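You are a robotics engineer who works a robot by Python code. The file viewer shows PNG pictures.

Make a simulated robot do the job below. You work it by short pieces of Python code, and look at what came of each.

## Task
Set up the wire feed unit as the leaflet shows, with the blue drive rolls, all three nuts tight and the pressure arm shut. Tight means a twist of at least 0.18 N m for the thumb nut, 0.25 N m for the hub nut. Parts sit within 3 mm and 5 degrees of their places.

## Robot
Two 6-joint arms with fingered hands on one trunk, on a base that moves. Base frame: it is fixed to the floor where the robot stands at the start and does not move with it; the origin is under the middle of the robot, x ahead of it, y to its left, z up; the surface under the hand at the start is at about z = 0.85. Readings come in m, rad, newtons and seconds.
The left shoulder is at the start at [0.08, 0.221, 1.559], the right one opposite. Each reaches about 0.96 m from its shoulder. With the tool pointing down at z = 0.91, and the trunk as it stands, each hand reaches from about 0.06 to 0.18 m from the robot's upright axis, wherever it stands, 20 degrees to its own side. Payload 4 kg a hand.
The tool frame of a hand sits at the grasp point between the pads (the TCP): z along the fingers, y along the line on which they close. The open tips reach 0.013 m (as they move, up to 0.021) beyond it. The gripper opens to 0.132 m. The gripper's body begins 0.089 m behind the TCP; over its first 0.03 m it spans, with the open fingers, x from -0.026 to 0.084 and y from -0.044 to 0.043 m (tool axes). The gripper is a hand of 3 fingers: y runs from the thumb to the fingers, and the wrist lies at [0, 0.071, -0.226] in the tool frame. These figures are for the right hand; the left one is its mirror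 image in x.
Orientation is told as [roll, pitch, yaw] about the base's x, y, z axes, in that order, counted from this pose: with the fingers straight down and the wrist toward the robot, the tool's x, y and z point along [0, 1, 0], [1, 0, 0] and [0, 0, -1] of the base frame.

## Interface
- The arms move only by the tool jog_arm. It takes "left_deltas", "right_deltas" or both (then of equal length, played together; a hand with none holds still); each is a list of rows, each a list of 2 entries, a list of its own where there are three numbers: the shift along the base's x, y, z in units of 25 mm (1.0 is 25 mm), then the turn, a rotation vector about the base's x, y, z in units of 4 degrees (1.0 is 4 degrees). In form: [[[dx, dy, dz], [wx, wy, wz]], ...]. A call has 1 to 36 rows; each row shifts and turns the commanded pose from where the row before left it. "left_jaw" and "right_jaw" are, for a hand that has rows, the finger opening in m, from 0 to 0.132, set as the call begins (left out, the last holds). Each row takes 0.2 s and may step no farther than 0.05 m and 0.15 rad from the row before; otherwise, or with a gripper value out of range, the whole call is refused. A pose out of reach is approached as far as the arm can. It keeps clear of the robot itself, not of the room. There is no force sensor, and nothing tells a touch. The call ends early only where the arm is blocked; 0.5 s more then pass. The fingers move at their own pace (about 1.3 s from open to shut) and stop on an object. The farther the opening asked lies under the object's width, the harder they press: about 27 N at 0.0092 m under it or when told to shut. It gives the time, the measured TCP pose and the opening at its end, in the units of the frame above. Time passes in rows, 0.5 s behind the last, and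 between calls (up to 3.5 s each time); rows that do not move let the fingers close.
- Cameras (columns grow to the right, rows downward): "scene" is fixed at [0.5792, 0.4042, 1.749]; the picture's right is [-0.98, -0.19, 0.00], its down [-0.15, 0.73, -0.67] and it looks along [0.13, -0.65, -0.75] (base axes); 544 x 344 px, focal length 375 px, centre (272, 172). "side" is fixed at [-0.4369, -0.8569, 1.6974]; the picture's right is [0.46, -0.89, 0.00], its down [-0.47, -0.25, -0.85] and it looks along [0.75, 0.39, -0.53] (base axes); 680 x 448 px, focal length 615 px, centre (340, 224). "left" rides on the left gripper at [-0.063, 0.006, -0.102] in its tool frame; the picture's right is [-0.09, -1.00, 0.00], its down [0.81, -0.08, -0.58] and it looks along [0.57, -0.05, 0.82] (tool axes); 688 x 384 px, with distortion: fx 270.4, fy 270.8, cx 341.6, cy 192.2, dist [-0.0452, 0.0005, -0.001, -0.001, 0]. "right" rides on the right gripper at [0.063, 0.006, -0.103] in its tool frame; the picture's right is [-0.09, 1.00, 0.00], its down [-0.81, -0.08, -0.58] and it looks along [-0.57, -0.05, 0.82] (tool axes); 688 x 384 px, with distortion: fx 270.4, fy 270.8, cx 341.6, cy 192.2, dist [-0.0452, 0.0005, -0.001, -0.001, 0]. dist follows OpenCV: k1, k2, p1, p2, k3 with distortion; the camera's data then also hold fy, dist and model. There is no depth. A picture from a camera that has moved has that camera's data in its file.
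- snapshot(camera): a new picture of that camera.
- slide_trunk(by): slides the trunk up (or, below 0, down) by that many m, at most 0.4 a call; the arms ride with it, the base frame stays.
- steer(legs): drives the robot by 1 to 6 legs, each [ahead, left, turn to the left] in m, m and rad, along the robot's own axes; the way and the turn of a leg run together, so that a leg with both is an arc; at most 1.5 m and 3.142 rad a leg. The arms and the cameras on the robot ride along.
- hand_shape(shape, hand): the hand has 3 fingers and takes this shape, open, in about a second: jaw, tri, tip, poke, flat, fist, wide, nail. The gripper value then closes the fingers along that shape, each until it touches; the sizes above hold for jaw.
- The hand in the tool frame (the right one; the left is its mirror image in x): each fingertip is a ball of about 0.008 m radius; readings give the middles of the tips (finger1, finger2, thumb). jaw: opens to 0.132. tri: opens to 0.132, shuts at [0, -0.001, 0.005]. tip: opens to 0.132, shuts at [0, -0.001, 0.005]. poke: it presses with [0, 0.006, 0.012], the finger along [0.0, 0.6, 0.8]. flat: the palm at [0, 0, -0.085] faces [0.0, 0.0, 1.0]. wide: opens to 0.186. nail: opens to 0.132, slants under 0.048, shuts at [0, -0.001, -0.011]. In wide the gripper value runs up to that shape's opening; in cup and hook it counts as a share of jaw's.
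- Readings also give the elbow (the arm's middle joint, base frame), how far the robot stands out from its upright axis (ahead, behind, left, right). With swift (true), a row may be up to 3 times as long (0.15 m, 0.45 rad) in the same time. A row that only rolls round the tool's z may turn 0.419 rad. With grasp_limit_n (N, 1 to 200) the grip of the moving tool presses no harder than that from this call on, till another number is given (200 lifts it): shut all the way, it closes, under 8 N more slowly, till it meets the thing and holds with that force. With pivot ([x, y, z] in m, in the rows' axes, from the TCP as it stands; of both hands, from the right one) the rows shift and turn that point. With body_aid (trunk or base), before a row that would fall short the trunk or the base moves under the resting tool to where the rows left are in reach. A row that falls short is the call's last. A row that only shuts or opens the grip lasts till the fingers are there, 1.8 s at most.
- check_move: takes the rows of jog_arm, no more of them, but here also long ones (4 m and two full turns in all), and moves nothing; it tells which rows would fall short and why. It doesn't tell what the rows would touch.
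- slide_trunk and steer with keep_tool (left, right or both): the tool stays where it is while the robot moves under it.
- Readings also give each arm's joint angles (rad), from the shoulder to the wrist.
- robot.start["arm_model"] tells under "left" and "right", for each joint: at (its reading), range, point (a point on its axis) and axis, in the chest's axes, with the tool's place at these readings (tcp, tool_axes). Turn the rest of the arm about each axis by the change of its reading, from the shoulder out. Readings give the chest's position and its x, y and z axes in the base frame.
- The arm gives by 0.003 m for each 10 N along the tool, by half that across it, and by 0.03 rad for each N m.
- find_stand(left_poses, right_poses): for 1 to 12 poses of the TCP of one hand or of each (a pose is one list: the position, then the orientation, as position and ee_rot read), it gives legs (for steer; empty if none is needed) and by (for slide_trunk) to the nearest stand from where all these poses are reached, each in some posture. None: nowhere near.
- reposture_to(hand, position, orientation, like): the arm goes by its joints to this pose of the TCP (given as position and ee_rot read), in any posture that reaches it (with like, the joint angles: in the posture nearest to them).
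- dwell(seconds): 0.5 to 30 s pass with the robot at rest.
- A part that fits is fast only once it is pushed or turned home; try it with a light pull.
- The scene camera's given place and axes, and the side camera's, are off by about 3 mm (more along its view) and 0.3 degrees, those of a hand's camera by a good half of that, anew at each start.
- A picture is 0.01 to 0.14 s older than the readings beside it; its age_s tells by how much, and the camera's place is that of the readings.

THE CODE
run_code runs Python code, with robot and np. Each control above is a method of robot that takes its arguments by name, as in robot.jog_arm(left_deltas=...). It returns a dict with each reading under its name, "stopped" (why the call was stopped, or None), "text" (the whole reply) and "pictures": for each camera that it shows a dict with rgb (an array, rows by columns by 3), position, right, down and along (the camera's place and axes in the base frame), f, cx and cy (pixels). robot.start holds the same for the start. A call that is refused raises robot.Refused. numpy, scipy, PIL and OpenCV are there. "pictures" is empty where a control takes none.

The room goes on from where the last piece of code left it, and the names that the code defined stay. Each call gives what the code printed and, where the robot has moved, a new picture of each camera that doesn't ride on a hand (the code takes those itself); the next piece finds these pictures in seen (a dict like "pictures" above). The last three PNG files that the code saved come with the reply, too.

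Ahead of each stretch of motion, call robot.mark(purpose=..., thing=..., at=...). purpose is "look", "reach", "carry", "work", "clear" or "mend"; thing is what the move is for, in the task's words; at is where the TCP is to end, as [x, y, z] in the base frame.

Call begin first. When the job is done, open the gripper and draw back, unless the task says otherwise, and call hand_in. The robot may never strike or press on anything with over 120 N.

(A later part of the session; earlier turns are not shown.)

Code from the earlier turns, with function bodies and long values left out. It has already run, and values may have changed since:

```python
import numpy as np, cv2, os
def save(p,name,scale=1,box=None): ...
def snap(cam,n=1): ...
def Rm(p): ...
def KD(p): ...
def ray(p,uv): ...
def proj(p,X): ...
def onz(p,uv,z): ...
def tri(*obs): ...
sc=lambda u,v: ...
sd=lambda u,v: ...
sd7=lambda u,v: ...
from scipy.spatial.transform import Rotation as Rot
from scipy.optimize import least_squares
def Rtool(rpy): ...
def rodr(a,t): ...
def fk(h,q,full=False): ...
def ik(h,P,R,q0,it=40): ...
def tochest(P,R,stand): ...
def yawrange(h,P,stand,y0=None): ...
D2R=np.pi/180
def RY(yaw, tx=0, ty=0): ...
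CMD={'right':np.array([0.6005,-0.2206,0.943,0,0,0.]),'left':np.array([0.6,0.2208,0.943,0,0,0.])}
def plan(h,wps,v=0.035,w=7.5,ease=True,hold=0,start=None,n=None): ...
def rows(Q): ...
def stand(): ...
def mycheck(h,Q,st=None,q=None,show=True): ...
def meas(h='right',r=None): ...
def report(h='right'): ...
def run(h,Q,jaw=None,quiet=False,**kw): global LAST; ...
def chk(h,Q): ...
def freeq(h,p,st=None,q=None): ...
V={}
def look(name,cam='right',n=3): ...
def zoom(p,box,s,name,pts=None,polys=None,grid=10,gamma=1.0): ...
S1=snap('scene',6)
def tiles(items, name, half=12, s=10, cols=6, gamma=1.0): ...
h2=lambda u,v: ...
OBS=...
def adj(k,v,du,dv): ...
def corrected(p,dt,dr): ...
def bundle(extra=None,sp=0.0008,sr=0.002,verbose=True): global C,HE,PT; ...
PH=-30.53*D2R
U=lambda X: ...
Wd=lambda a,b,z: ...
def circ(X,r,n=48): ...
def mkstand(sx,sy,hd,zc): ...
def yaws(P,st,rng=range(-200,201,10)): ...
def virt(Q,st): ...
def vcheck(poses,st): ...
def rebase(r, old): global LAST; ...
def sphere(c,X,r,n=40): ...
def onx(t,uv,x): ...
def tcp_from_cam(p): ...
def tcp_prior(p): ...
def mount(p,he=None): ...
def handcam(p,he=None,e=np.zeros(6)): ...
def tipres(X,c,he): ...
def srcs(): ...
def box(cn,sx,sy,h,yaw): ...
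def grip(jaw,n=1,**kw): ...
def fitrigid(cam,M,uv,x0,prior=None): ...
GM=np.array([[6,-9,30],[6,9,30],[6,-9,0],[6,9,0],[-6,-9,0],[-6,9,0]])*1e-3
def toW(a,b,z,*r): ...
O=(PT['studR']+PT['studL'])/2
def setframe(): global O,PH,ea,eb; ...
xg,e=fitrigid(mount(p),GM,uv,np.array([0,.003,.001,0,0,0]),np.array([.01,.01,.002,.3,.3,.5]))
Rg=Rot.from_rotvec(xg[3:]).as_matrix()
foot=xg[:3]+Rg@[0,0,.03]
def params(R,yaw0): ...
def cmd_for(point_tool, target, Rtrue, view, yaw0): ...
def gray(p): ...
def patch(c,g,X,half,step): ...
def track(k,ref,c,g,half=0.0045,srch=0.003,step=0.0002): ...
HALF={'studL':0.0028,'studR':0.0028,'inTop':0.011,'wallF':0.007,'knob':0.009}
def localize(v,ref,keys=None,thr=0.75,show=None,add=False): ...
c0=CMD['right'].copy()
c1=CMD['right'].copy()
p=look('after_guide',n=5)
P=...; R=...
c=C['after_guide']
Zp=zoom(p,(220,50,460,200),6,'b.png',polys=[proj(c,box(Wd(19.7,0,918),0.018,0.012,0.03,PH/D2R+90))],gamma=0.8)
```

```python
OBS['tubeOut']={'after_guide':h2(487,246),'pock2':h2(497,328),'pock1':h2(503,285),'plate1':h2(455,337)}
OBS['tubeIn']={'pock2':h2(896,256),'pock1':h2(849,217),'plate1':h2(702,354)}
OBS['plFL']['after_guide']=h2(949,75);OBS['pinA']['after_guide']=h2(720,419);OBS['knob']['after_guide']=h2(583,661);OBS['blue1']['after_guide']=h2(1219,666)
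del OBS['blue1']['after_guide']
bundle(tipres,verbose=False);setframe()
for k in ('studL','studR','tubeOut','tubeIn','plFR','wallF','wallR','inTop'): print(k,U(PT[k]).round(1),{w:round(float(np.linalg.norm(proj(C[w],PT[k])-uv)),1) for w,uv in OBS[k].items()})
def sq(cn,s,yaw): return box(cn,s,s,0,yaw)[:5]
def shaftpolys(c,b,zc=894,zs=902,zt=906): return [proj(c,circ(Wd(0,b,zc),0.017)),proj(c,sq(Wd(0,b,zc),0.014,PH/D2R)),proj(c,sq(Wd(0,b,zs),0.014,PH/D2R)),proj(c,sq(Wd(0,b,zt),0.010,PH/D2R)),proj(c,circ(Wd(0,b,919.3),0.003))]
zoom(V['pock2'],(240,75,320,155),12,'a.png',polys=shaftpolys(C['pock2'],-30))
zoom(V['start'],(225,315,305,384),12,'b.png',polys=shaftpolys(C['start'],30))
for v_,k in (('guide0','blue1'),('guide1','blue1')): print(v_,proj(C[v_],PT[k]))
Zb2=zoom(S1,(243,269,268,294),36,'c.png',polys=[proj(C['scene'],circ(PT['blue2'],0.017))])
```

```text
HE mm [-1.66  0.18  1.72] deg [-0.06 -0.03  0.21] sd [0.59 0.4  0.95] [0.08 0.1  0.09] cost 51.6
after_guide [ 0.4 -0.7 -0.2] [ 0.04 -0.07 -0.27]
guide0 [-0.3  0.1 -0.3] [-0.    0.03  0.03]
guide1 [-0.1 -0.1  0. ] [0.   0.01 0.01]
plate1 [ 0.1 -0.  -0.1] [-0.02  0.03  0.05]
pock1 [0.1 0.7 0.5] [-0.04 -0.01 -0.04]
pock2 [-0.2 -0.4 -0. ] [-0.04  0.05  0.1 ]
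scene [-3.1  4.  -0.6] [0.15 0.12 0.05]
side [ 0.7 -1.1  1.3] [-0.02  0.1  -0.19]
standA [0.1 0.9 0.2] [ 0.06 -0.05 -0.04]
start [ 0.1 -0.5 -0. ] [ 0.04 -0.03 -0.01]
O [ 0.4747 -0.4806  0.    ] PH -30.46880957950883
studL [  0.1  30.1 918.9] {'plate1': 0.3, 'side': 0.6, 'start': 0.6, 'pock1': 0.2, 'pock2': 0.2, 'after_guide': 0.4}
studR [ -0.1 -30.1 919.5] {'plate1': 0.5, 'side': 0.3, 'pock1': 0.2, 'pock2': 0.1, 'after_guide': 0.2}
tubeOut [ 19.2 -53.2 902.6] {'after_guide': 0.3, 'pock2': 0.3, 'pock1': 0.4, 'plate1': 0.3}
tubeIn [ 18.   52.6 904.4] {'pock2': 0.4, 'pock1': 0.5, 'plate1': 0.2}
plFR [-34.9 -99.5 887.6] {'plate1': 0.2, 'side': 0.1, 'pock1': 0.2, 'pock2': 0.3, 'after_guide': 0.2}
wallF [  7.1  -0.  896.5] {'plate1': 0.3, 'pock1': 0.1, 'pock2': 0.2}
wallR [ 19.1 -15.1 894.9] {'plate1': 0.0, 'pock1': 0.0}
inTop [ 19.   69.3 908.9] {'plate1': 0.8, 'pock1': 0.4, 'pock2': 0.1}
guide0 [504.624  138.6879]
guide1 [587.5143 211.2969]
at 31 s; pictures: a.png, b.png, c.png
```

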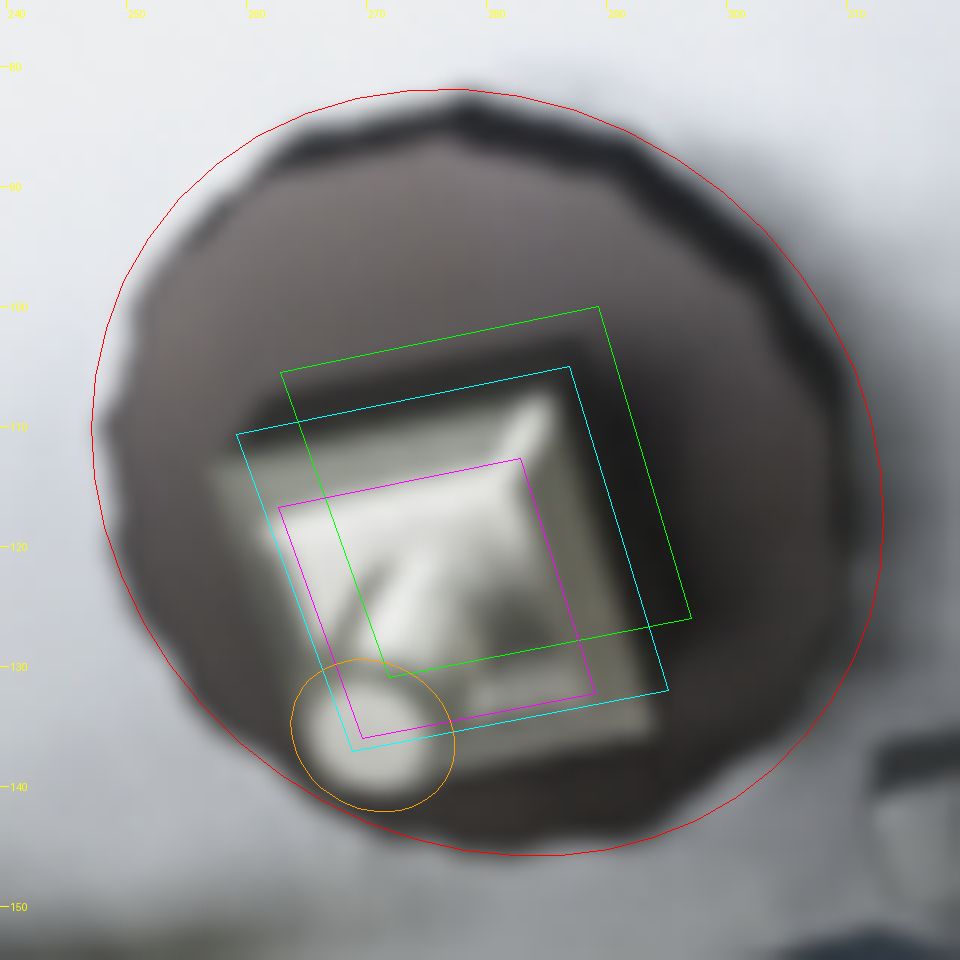

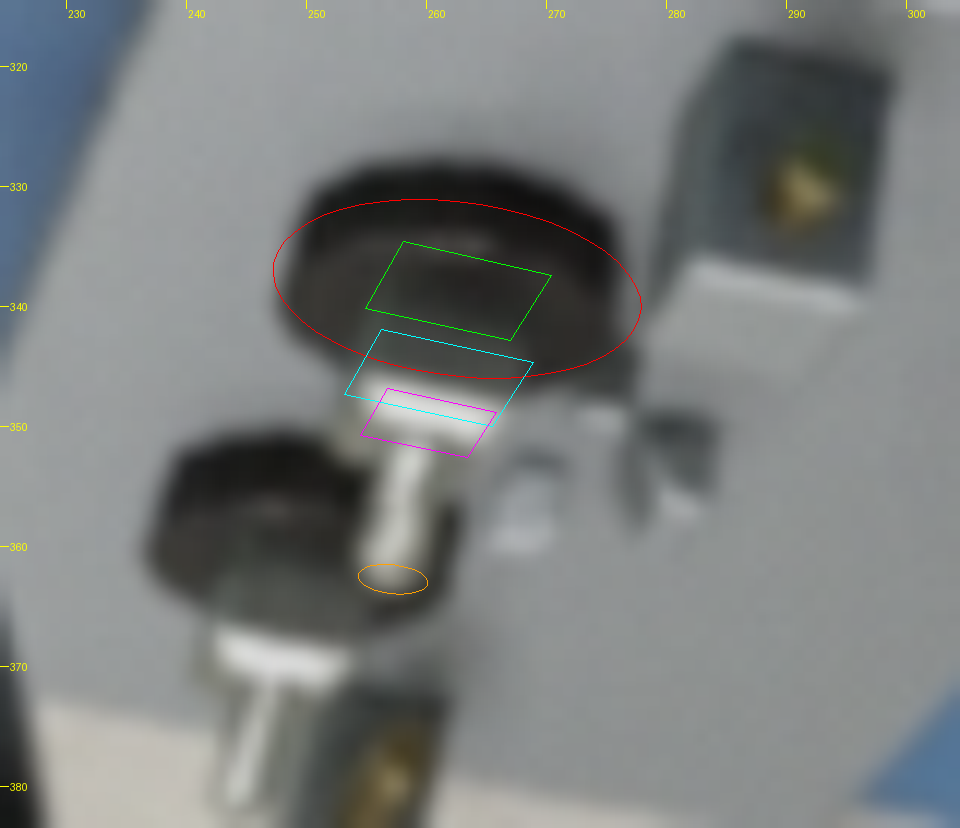

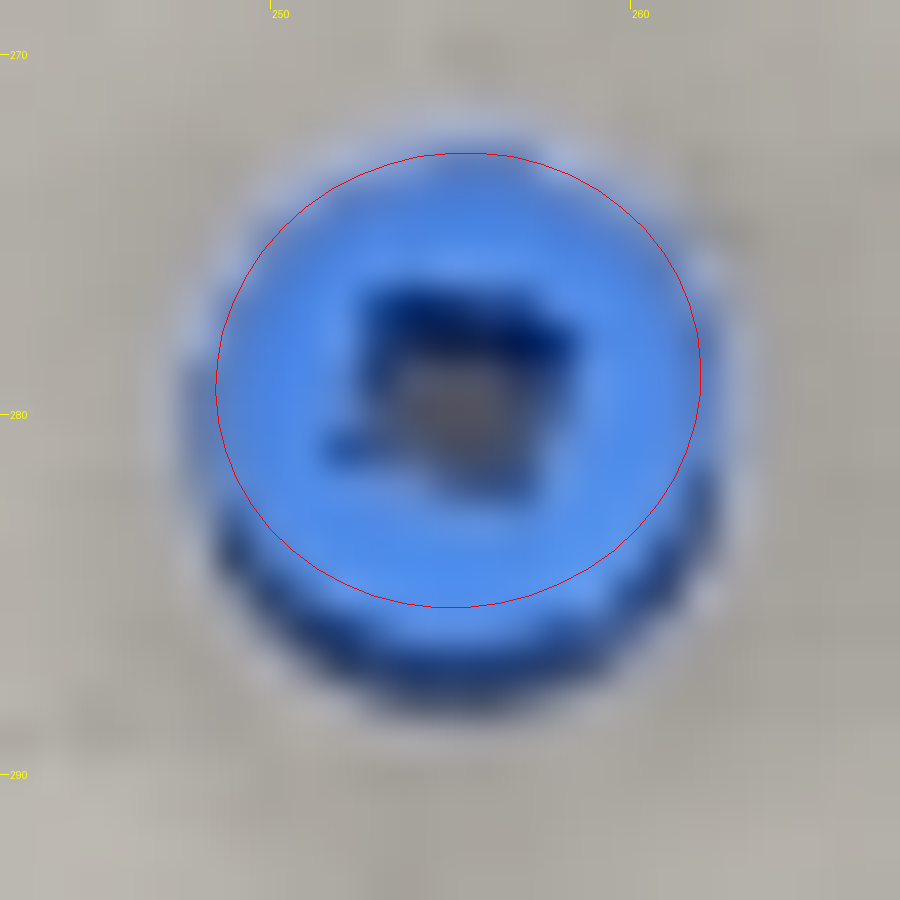

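```python
def sqfit(c,uvs,z):
    g=np.array([onz(c,q,z) for q in uvs]);d=np.roll(g,-1,0)-g
    ang=np.arctan2(d[:,1],d[:,0]);a=np.angle(np.exp(4j*ang).sum())/4/D2R
    print('centre',g.mean(0),'sides',(np.linalg.norm(d,axis=1)*1e3).round(1),'dirs',(ang/D2R).round(1),'->',round(a,1));return g.mean(0),a
sqfit(C['scene'],[Zb2(*q) for q in ((365,283),(583,335),(535,512),(320,457))],0.8615)
b1=OBS['blue1']['guide1'];b0=(587.5,211.0)
sqfit(C['guide1'],[(b0[0]+(x-1296)/9,b0[1]+(y-144)/9) for x,y in ((1203,160),(1335,70),(1392,133),(1260,222))],0.8615)
b0=(504.5,138.5)
sqfit(C['guide0'],[(b0[0]+(x-1008)/9,b0[1]+(y-144)/9) for x,y in ((946,157),(1021,86),(1074,139),(997,208))],0.8615)
print(stand())
for k in ('blue1','blue2','nut1'): print(k,PT[k],yaws(np.r_[PT[k][:2],0.864],stand()),yaws(np.r_[PT[k][:2],0.93],stand()))
```

```text
centre [0.6996 0.0003 0.8615] sides [15.9 13.5 15.6 13.3] dirs [177.1  88.3  -3.7 -90.4] -> -2.2
centre [ 1.0414 -0.2538  0.8615] sides [14.2 13.8 14.5 13.9] dirs [ 140.1   49.5  -39.3 -131.6] -> -40.3
centre [ 1.0419 -0.2536  0.8615] sides [14.2 14.3 14.4 14. ] dirs [ 141.8   49.3  -39.5 -131.5] -> -40.0
(0.1848, -0.0012, 0.487, 1.3995)
blue1 [ 1.0417 -0.2535  0.8611] [[-180, -140], [120, 160]] [[-180, -110], [100, 160]]
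blue2 [ 0.6995 -0.0012  0.8614] [[-140, -60], [110, 190]] [[-140, -80], [130, 190]]
nut1 [ 0.8913 -0.4304  0.8662] [[-200, -70], [20, 140]] [[-200, -100], [50, 140]]
at 31 s; pictures: none, as the robot has not moved
```

```python
def qat(P,yaw,st=None,tx=0,ty=0):
    st=st or stand();Pc,Rc=tochest(P,RY(yaw,tx,ty),st);dirn=np.arctan2(Pc[1]+0.22,Pc[0]-0.074);rel=yaw*D2R-st[2]-dirn
    return freeq('right',[*P,yaw,tx,ty],st,np.array([-dirn,.4,0,1.2,-0.5*np.sign(rel),-1.5,-rel*0.95]))
for k,ys in (('blue2',(105.5,185,187.8)),('blue1',(150,155,157.7))):
    for y in ys:
        for z in (0.864,0.89,0.93):
            q,e=qat([*PT[k][:2],z],y);print(k,y,z,q.round(2),round(e,4))
for b,y in ((30,69.5),(-30,77.2)):
    for z in (911,950): print(b,z,qat(Wd(0,b,z),y)[0].round(2))
```

```text
blue2 105.5 0.864 [-0.13  0.04  0.    1.82 -0.73 -2.01 -1.5 ] 0.0001
blue2 105.5 0.89 [-0.13  0.05  0.    1.88 -0.76 -2.07 -1.56] 0.0002
blue2 105.5 0.93 [-0.13  0.09  0.    1.96 -0.81 -2.15 -1.66] 0.0
blue2 185 0.864 [-0.02 -0.18  0.    2.05 -0.28 -1.23 -2.71] 0.0
blue2 185 0.89 [-0.02 -0.16  0.    2.11 -0.28 -1.31 -2.74] 0.0001
blue2 185 0.93 [-0.02 -0.13  0.    2.2  -0.27 -1.43 -2.77] 0.0001
blue2 187.8 0.864 [-0.01 -0.18  0.    2.05 -0.25 -1.22 -2.77] 0.0
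blue2 187.8 0.89 [-0.01 -0.17  0.    2.12 -0.24 -1.29 -2.79] 0.0001
blue2 187.8 0.93 [-0.01 -0.13  0.    2.2  -0.23 -1.42 -2.82] 0.0001
blue1 150 0.864 [ 0.58  0.76  0.    0.73 -0.36 -0.87 -2.57] 0.0
blue1 150 0.89 [ 0.58  0.74  0.    0.84 -0.33 -0.96 -2.61] 0.0002
blue1 150 0.93 [ 0.58  0.73  0.    0.97 -0.31 -1.07 -2.66] 0.0001
blue1 155 0.864 [ 0.59  0.75  0.    0.75 -0.28 -0.85 -2.7 ] 0.0
blue1 155 0.89 [ 0.59  0.73  0.    0.86 -0.26 -0.94 -2.73] 0.0
blue1 155 0.93 [ 0.59  0.72  0.    0.99 -0.24 -1.05 -2.76] 0.0002
blue1 157.7 0.864 [ 0.6   0.74  0.    0.76 -0.24 -0.84 -2.77] 0.0
blue1 157.7 0.89 [ 0.6   0.72  0.    0.87 -0.22 -0.93 -2.79] 0.0
blue1 157.7 0.93 [ 0.6   0.72  0.    0.99 -0.21 -1.05 -2.82] 0.0002
30 911 [ 1.47 -0.23  0.    2.24 -0.55 -1.55 -2.32]
30 950 [ 1.47 -0.19  0.    2.32 -0.56 -1.66 -2.38]
-30 911 [ 1.67 -0.16  0.    2.18 -0.39 -1.42 -2.59]
-30 950 [ 1.67 -0.12  0.    2.26 -0.38 -1.54 -2.64]
at 31 s; pictures: none, as the robot has not moved
```

```python
def go(wps,jaw=None,kw={},quiet=False,**pk):
    Q=plan('right',wps,**pk);R_=rows(Q)
    w,_=mycheck('right',Q,show=False)
    r=robot.check_move(right_deltas=R_[:36])
    if 'every row' not in r['text'] or w>0.002:
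        print('NOT RUN',w,r['text']);mycheck('right',Q);raise RuntimeError('path')
    return run('right',Q,jaw=jaw,quiet=quiet,**kw)
def mark(purpose,thing,at): robot.mark(purpose=purpose,thing=thing,at=[round(float(x),4) for x in at[:3]])
B2=PT['blue2']
mark('reach','blue drive roll',[B2[0],B2[1],0.864])
go([toW(85,125,975,92),toW(110,260,968,128),toW(20,450,945,172),[B2[0],B2[1],0.905,187.8]],jaw=0.058,v=0.04,w=8)
p=look('b2a',n=4);c=handcam(p)
Zr=zoom(p,(270,80,420,200),9,'a.png',polys=[proj(c,circ(B2,0.018))])
```

```text
t 35.2 stopped None | cmd [  0.6995  -0.0012   0.905  187.8      0.       0.    ] 
  err mm [1.3 1.1 0.4] deg [0.06 0.01 0.2 ] open 0.058 chest [0.1858, -0.0014, 1.3979] 
  q [-0.014, -0.147, 0.0, 2.15, -0.234, -1.342, -2.806] tips [[0.0123, 0.0371, 0.0045], [-0.0122, 0.0367, 0.0053], [-0.0004, -0.0382, 0.0035]]
at 35 s; pictures: scene, side, a.png
```

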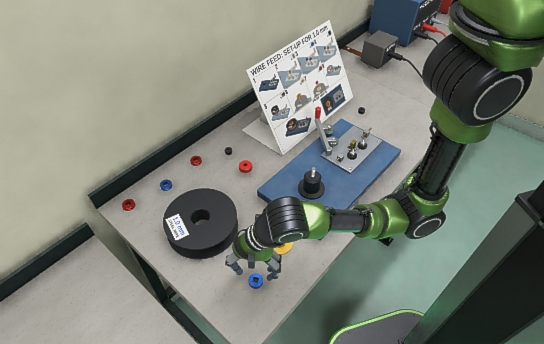

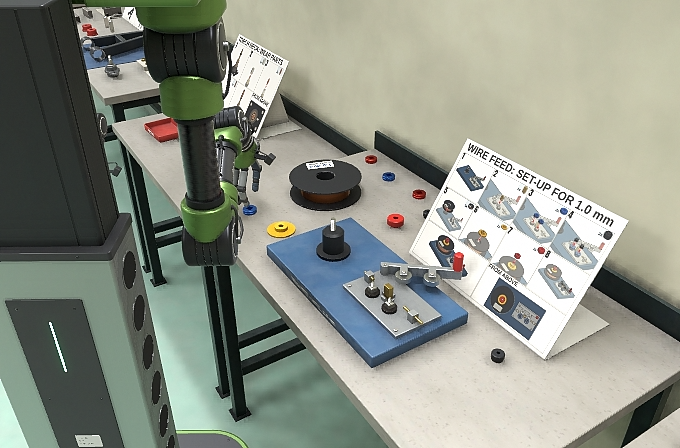

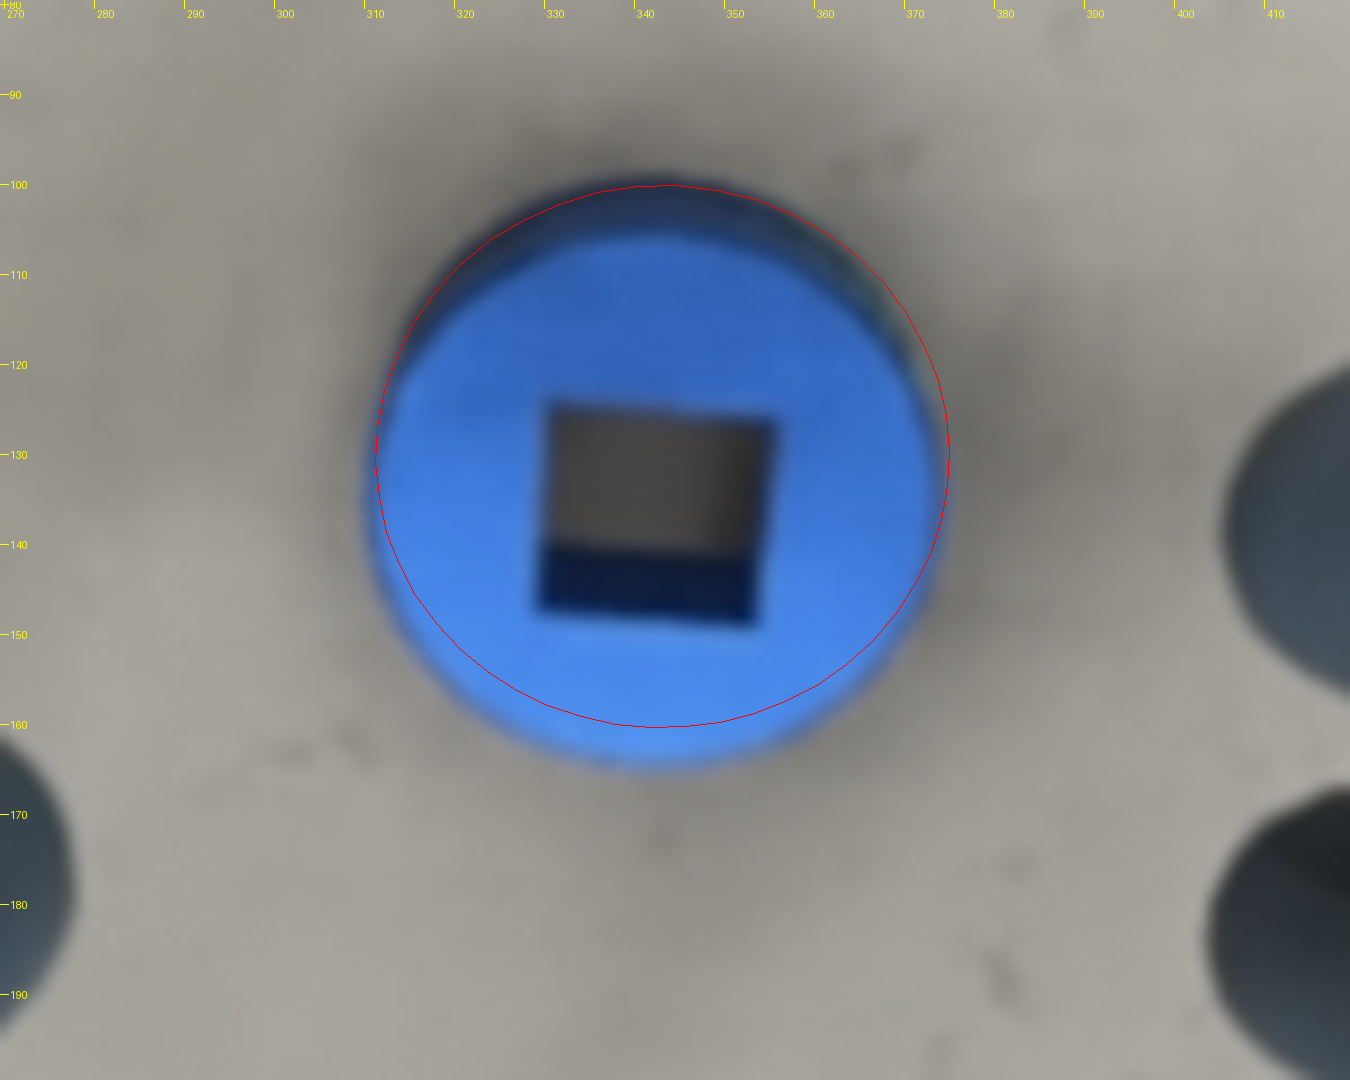

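```python
hole=[Zr(*q) for q in ((547,399),(780,416),(760,630),(534,611))]
OBS['blue2']['b2a']=tuple(proj(c,np.mean([onz(c,q,0.8614) for q in hole],0)))
OBS['blue2']['scene']=Zb2(452,395)
tiles([('side',V['side'],OBS['blue2']['side'])],'b.png',half=12,s=20);save(p,'a.png',2)
bundle(tipres,verbose=False);print(PT['blue2'],{w:round(float(np.linalg.norm(proj(C[w],PT['blue2'])-uv)),1) for w,uv in OBS['blue2'].items()})
c=C['b2a'];cen,ang=sqfit(c,hole,0.8615)
P,R=c['pose'];print('in tool',(cen-P)@R*1e3,'true-cmd',(P-CMD['right'][:3])*1e3)
for q in ((361,500),(951,500),(655,775),(655,232)): print(np.linalg.norm((onz(c,Zr(*q),0.8615)-cen))*1e3)
```

```text
HE mm [-1.41  0.21  1.44] deg [-0.08 -0.02  0.22] sd [0.55 0.4  0.92] [0.08 0.1  0.09] cost 52.6
after_guide [ 0.4 -0.6 -0.2] [ 0.04 -0.07 -0.27]
b2a [ 0.  -0.5 -0.2] [-0.01 -0.    0.  ]
guide0 [-0.3  0.2 -0.2] [0.   0.03 0.03]
guide1 [-0.1  0.   0.1] [0.01 0.01 0.01]
plate1 [ 0.1  0.1 -0.1] [-0.02  0.04  0.05]
pock1 [0.1 0.8 0.4] [-0.03 -0.01 -0.04]
pock2 [-0.3 -0.4 -0.1] [-0.04  0.05  0.1 ]
scene [-2.9  4.5 -0.4] [0.14 0.12 0.02]
side [-0.1 -1.9  2. ] [ 0.03  0.12 -0.18]
standA [0.2 1.1 0.3] [ 0.06 -0.06 -0.04]
start [-0.1 -0.5 -0.1] [ 0.04 -0.02 -0.02]
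[0.6998 0.0007 0.8619] {'scene': 0.1, 'side': 0.3, 'b2a': 0.1}
centre [0.6998 0.0009 0.8615] sides [14.5 14.6 14.8 14.4] dirs [178.1  89.1  -2.8 -92.3] -> -2.0
in tool [-1.09    0.6357 43.2871] true-cmd [ 1.1304  1.0401 -0.2151]
18.648455315637555
18.750870045676383
18.75629873630529
18.11885609457473
at 35 s; pictures: b.png, a.png
```

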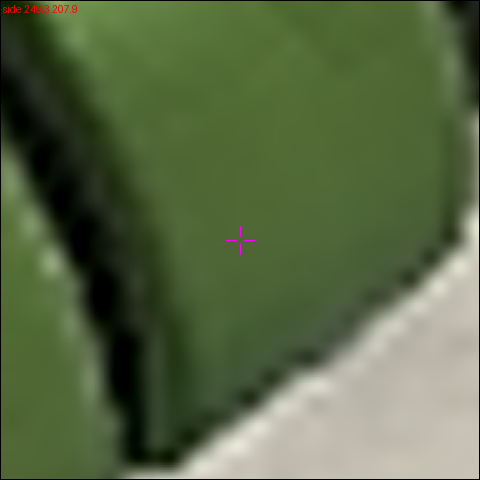

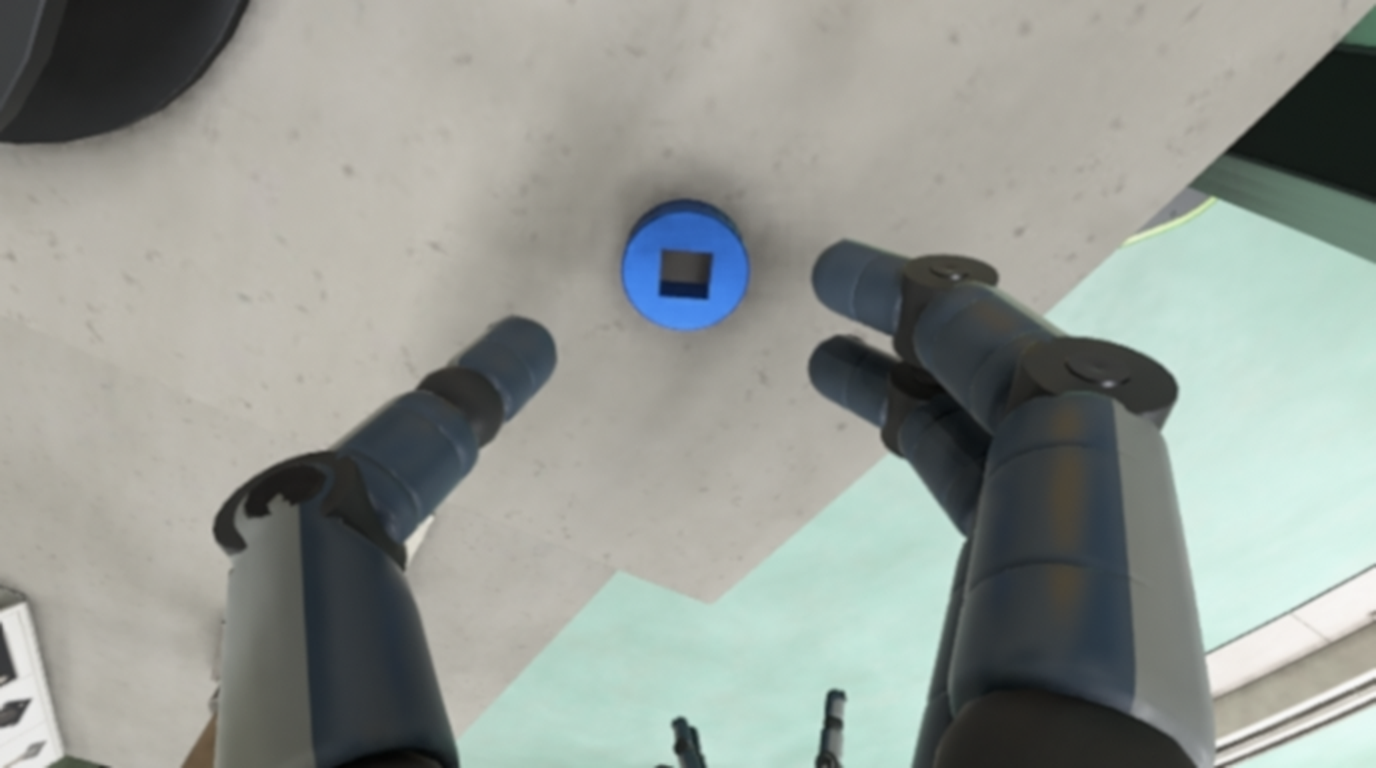

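```python
Rt=RY(188.0)
c1=cmd_for(np.array([-0.0004,0.001,0]),[cen[0],cen[1],0.8642],Rt,'b2a',188);c0=c1.copy();c0[2]+=0.02
go([c0,c1],jaw=0.052,v=0.016,hold=1)
p=look('b2b',n=2)
grip(0.0,grasp_limit_n=12)
p=look('b2c',n=3)
zoom(V['b2b'],(250,100,450,230),6,'a.png');Zr=zoom(p,(250,100,450,230),6,'b.png')
```

```text
t 36.8 stopped None | cmd [  0.6997  -0.0004   0.8644 187.7978   0.0118   0.1036] 
  err mm [ 0.9  0.6 -0. ] deg [ 0.06 -0.1   0.2 ] open 0.0517 chest [0.1856, -0.0015, 1.3979] 
  q [-0.016, -0.173, 0.0, 2.053, -0.246, -1.22, -2.773] tips [[0.0111, 0.0341, 0.0059], [-0.0125, 0.0336, 0.0048], [-0.0008, -0.035, 0.0037]]
t 38.3 stopped None | cmd [  0.6997  -0.0004   0.8644 187.7978   0.0118   0.1036] 
  err mm [ 0.6  0.8 -0. ] deg [0.16 0.03 0.2 ] open 0.0305 chest [0.1855, -0.0014, 1.3979] 
  q [-0.016, -0.173, 0.0, 2.053, -0.244, -1.222, -2.773] tips [[0.0113, 0.0231, 0.005], [-0.0127, 0.0239, 0.0054], [0.0, -0.0228, 0.0039]]
at 38 s; pictures: scene, side, a.png, b.png
```

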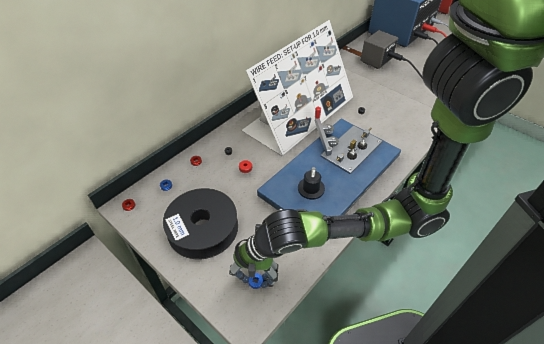

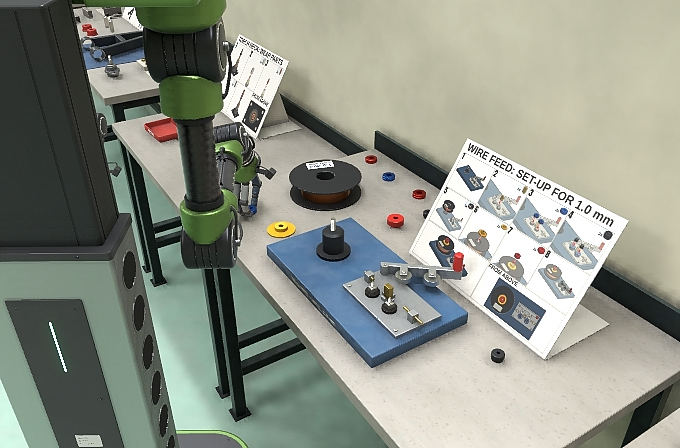

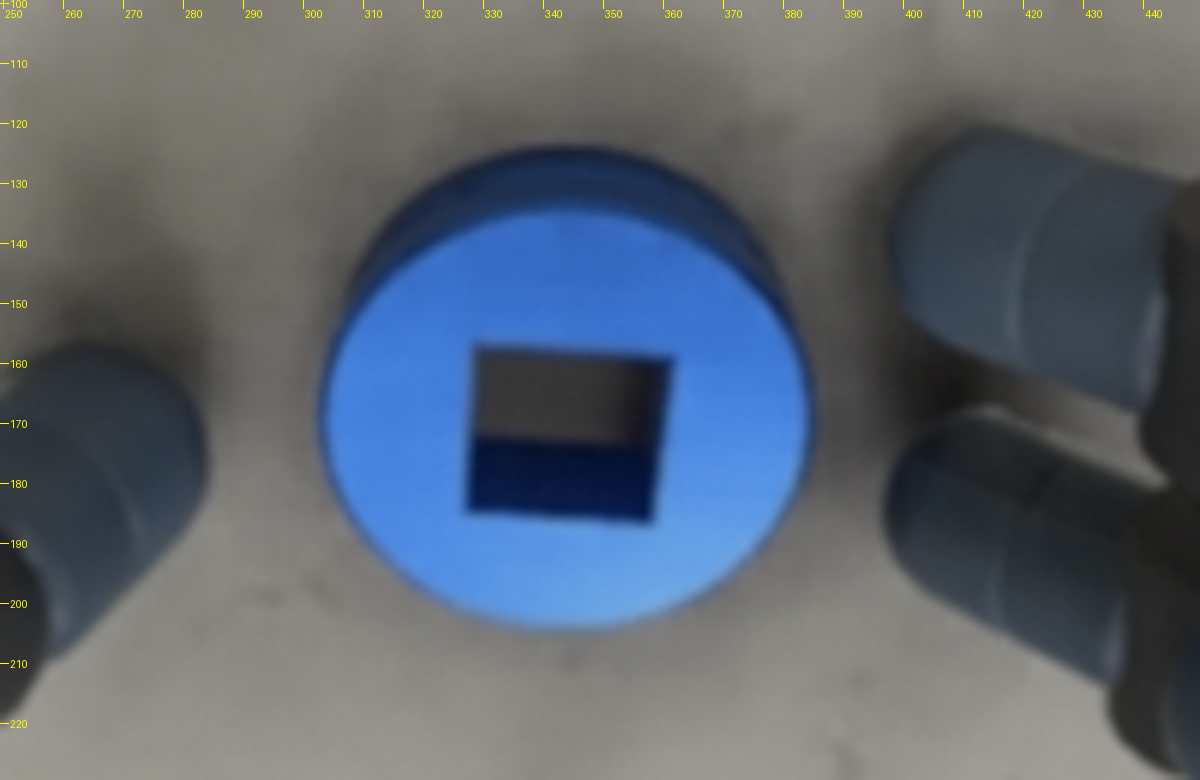

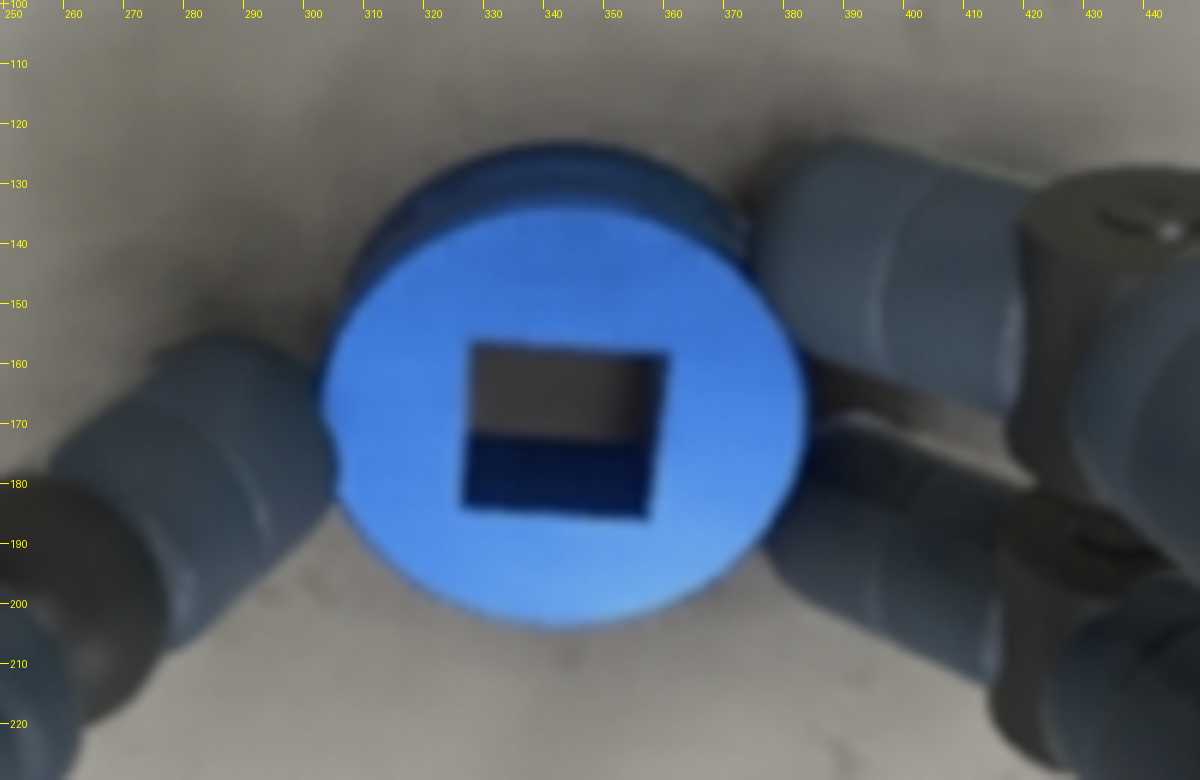

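```python
mark('carry','blue drive roll',Wd(0,30,911))
c0=CMD['right'].copy();c0[2]+=0.025
go([c0,toW(15,455,945,172),toW(110,260,968,128),toW(70,110,965,88),toW(0,29,942,69.5)],v=0.035,w=7.5,hold=1)
p=look('rL1',n=4);save(p,'a.png',2)
LM=['boltL','boltR','plFR','plFL','studR','inTop','pinB','nut2','hubnut','wallF']
def loc(v,keys=None,**k):
    refs=['after_guide','pock2','pock1','plate1']
    return localize(v,refs,keys or LM,**k)
P,R=loc('rL1',show='c.png')
Zr=zoom(p,(290,110,400,215),10,'b.png')
```

```text
t 42.8 stopped None | cmd [ 0.4894 -0.4556  0.942  69.5     0.      0.    ] 
  err mm [ 0.7  0.3 -0.2] deg [-0.02 -0.05  0.11] open 0.0305 chest [0.1861, -0.0027, 1.3995] 
  q [1.461, -0.194, 0.0, 2.313, -0.55, -1.653, -2.368] tips [[0.0113, 0.0231, 0.005], [-0.0125, 0.0237, 0.0054], [0.0002, -0.0227, 0.0038]]
rL1 {'boltL': (0.96, 0.5), 'boltR': (0.97, 0.1), 'plFR': (0.98, 0.1), 'plFL': (0.99, 0.6), 'pinB': (0.89, 0.1), 'nut2': (0.99, 0.2), 'wallF': (0.92, 0.4)}
  true-cmd mm [1.4 0.6 1. ] deg [ 0.07 -0.09  0.13] corr [0.7 0.4 1. ]
at 43 s; pictures: scene, side, a.png, c.png, b.png
```

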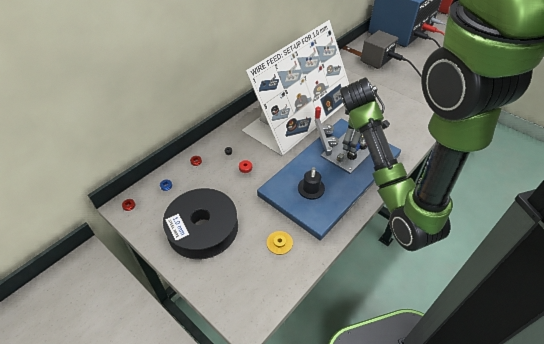

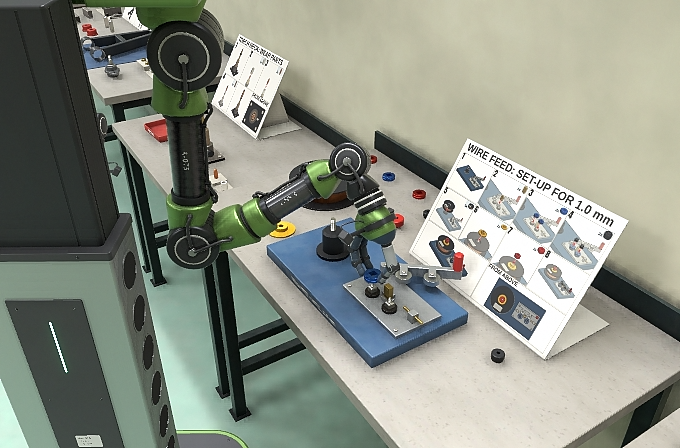

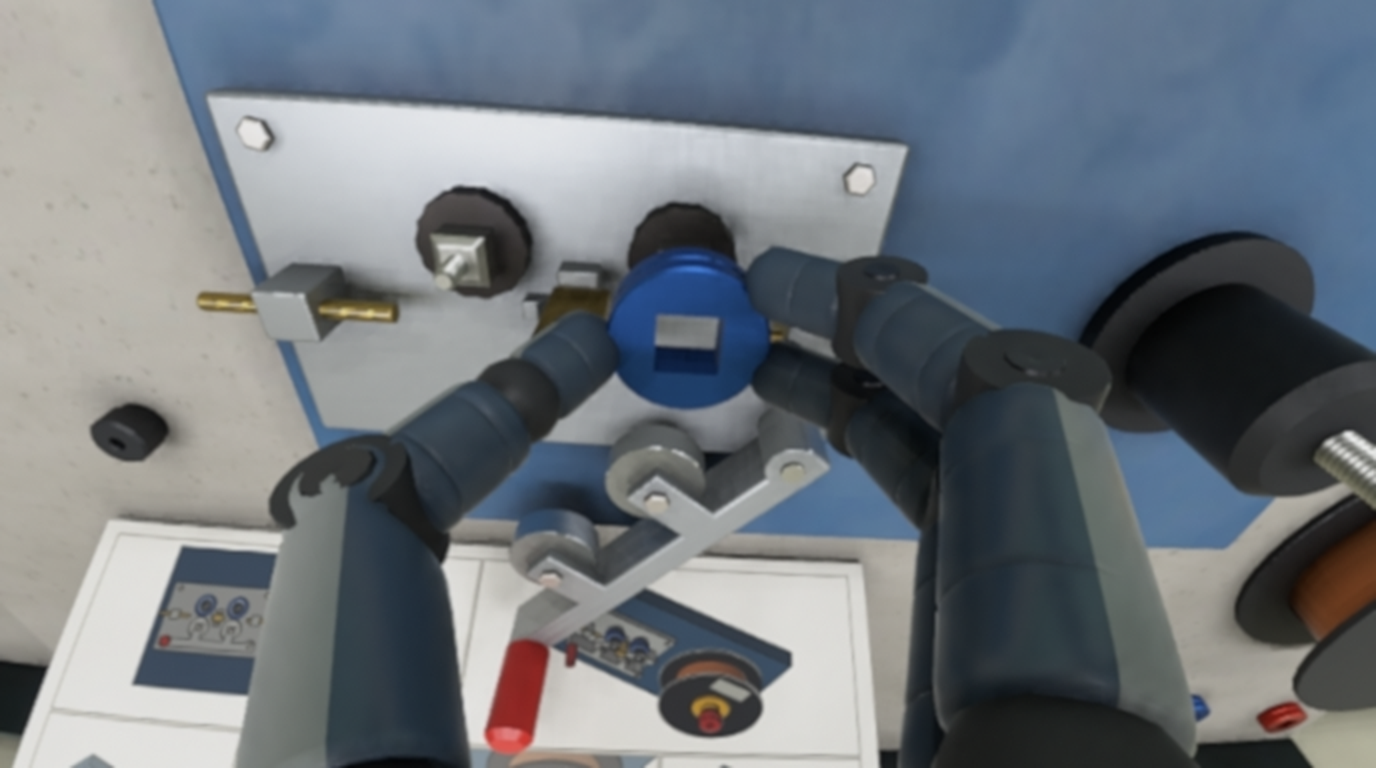

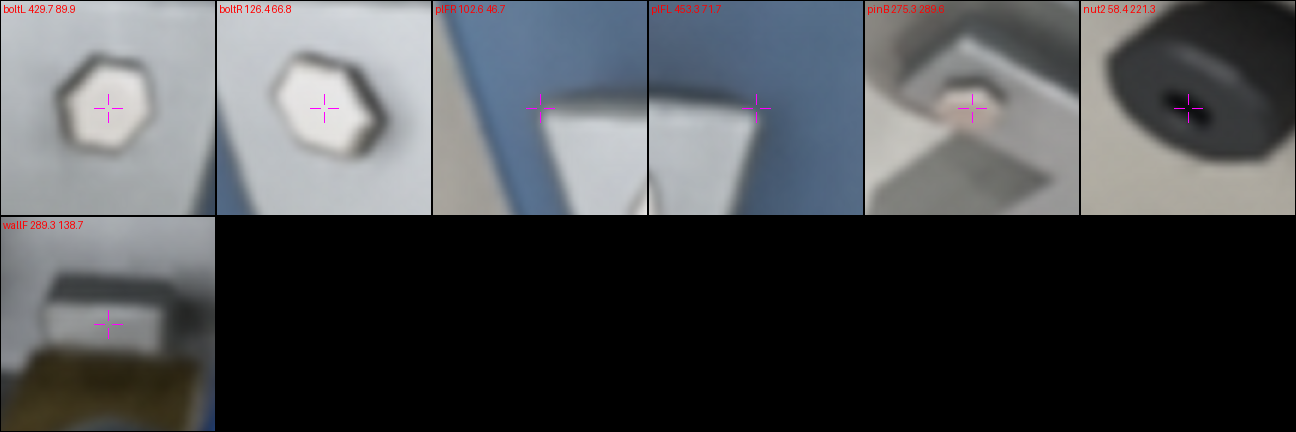

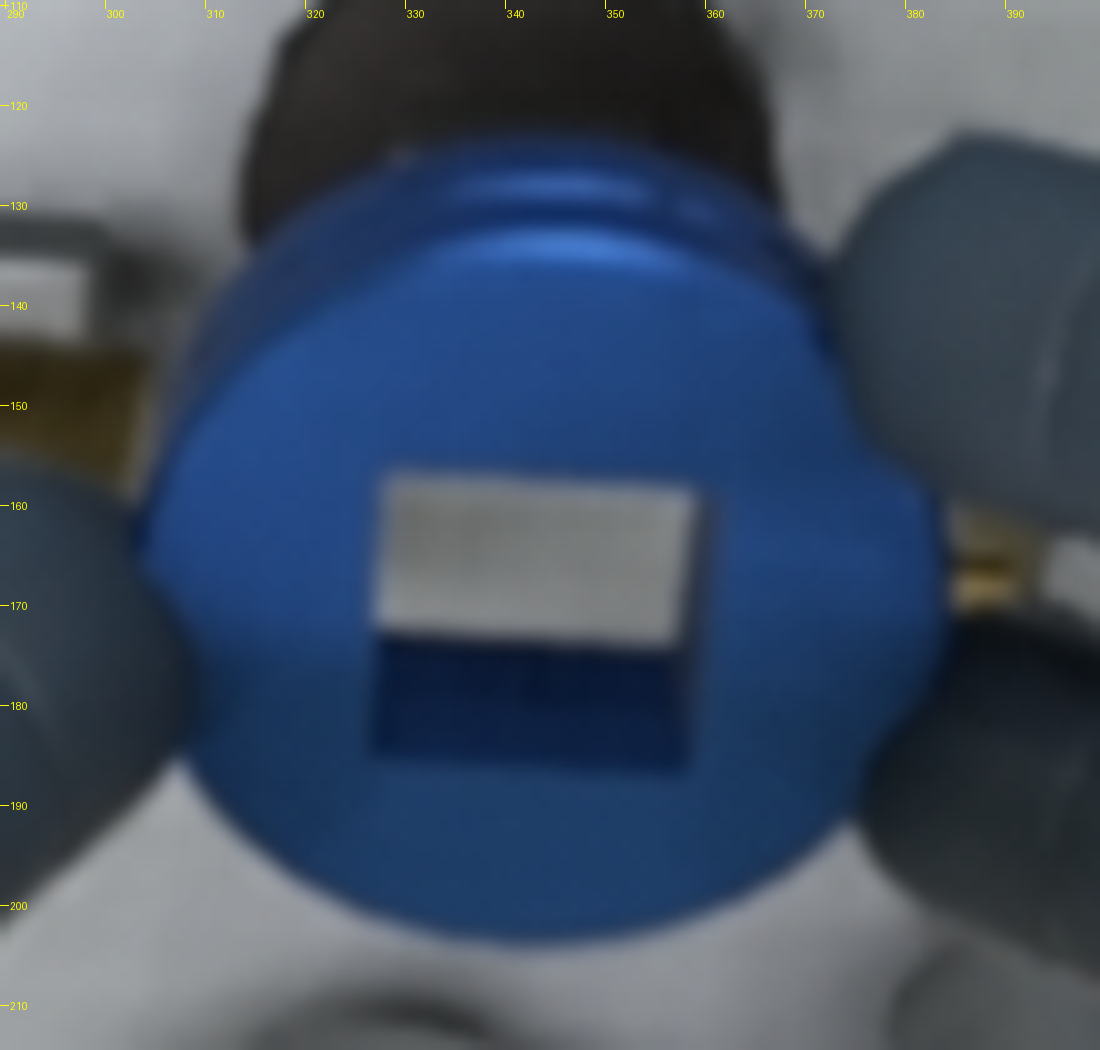

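```python
def roll_in_tool(p,uvs,zt):
    m=mount(p);cen,ang=sqfit(m,uvs,zt);return cen,ang
def rollreport(v,cen,ang):
    P,R=C[v]['pose'];d=R@np.array([np.cos(ang*D2R),np.sin(ang*D2R),0]);a=(np.degrees(np.arctan2(d[1],d[0]))-PH/D2R+45)%90-45
    print('roll top',U(P+R@cen).round(1),'bottom',U(P+R@(cen+[0,0,.012])).round(1),'turn vs shaft',round(a,1));return a
OBS['studR']['rL1']=h2(444,283)
loc('rL1',LM+['pinA','pivot','knob'],add=True)
bundle(tipres,verbose=False);setframe()
rc,ra=roll_in_tool(p,[Zr(*q) for q in ((380,470),(717,488),(692,776),(367,757))],0.0027)
a=rollreport('rL1',rc,ra);print(U(PT['studL']),U(PT['studR']))
c=C['rL1']
zoom(p,(195,80,385,160),7,'a.png',polys=shaftpolys(c,-30,897,905.5,907.5)+[proj(c,circ(Wd(0,30,897),0.016))])
```

```text
rL1 {'boltL': (0.96, 0.7), 'boltR': (0.97, 0.1), 'plFR': (0.98, 0.1), 'plFL': (0.99, 0.5), 'pinB': (0.89, 0.1), 'nut2': (0.99, 0.2), 'wallF': (0.92, 0.4), 'pinA': (0.93, 1.4), 'knob': (0.95, 0.2)}
  true-cmd mm [1.3 0.5 1.1] deg [ 0.09 -0.11  0.12] corr [0.7 0.4 1.1]
HE mm [-1.39  0.21  1.46] deg [-0.08 -0.04  0.22] sd [0.55 0.39 0.92] [0.08 0.1  0.09] cost 56.4
after_guide [ 0.3 -0.7 -0.4] [ 0.03 -0.05 -0.27]
b2a [ 0.  -0.5 -0.2] [-0.01 -0.    0.  ]
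guide0 [-0.3  0.1 -0.2] [-0.    0.03  0.03]
guide1 [-0.1 -0.   0. ] [0.   0.01 0.01]
plate1 [-0.   0.  -0.2] [-0.02  0.05  0.04]
pock1 [0.  0.7 0.3] [-0.03  0.01 -0.05]
pock2 [-0.3 -0.5 -0.2] [-0.04  0.07  0.09]
rL1 [0.5 0.3 0.8] [ 0.02 -0.09  0.02]
scene [-2.9  4.7 -0.2] [0.14 0.13 0.03]
side [-0.4 -2.1  1.9] [ 0.03  0.11 -0.18]
standA [0.2 1.1 0.3] [ 0.06 -0.05 -0.04]
start [-0.1 -0.4 -0.1] [ 0.05 -0.02 -0.02]
O [ 0.4745 -0.4804  0.    ] PH -30.489528848986634
centre [-0.0003  0.0011  0.0027] sides [14.5 15.  15.  14.8] dirs [  98.9 -172.4  -80.4    9.6] -> 8.9
roll top [  1.1  31.1 940.1] bottom [  1.1  31.1 928.1] turn vs shaft 1.2
[  0.0435  30.0945 918.9265] [ -0.0435 -30.0945 919.4128]
at 43 s; pictures: a.png
```

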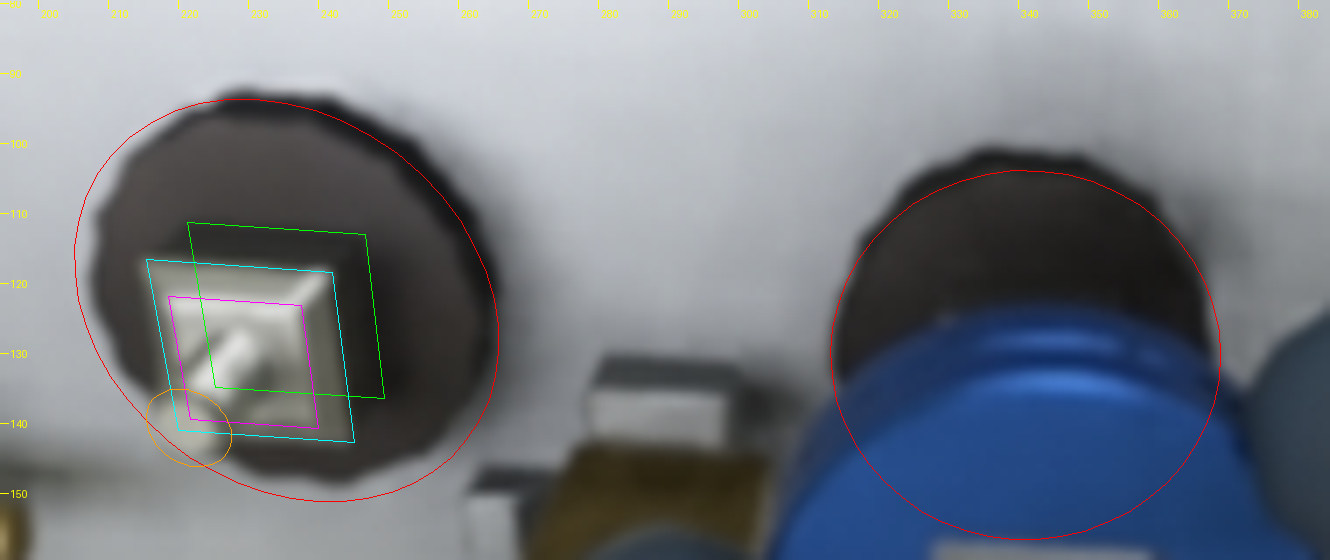

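```python
def rollcmd(v,b,zb,rc,ra):
    Rt=RY(PH/D2R+90+ra)
    return cmd_for(rc+[0,0,0.012],Wd(0,b,zb),Rt,v,70)
c1=rollcmd('rL1',30,909.5,rc,ra);c0=c1.copy();c0[2]+=0.012;print(c1)
go([c0,c1],v=0.008,hold=1)
p=look('rL2',n=4);P,R=loc('rL2',LM+['knob']);rollreport('rL2',rc,ra);c=C['rL2']
Zr=zoom(p,(290,110,400,215),10,'b.png',polys=shaftpolys(c,30,897,905.5,907.5)[2:]+[proj(mount(p),sq(rc,0.0146,ra))],gamma=0.7)
```

```text
[ 0.4879 -0.4559  0.9234 68.2866  0.106   0.0844]
t 44.1 stopped None | cmd [ 0.4879 -0.4559  0.9234 68.2866  0.106   0.0844] 
  err mm [1.6 0.1 0.3] deg [ 0.08  0.06 -0.05] open 0.0305 chest [0.1861, -0.0027, 1.3995] 
  q [1.463, -0.213, 0.0, 2.267, -0.562, -1.609, -2.318] tips [[0.0113, 0.0231, 0.005], [-0.0125, 0.0237, 0.0054], [0.0002, -0.0227, 0.0038]]
rL2 {'boltL': (0.93, 0.2), 'boltR': (0.96, 0.1), 'plFR': (0.92, 0.1), 'plFL': (0.99, 0.3), 'pinB': (0.88, 0.1), 'nut2': (0.99, 0.2)}
  true-cmd mm [ 0.3  0.  -0.1] deg [ 0.11 -0.   -0.14] corr [ 0.1 -0.5  0.3]
roll top [ -0.5  29.2 920.6] bottom [ -0.5  29.2 908.6] turn vs shaft -0.3
at 44 s; pictures: scene, side, b.png
```

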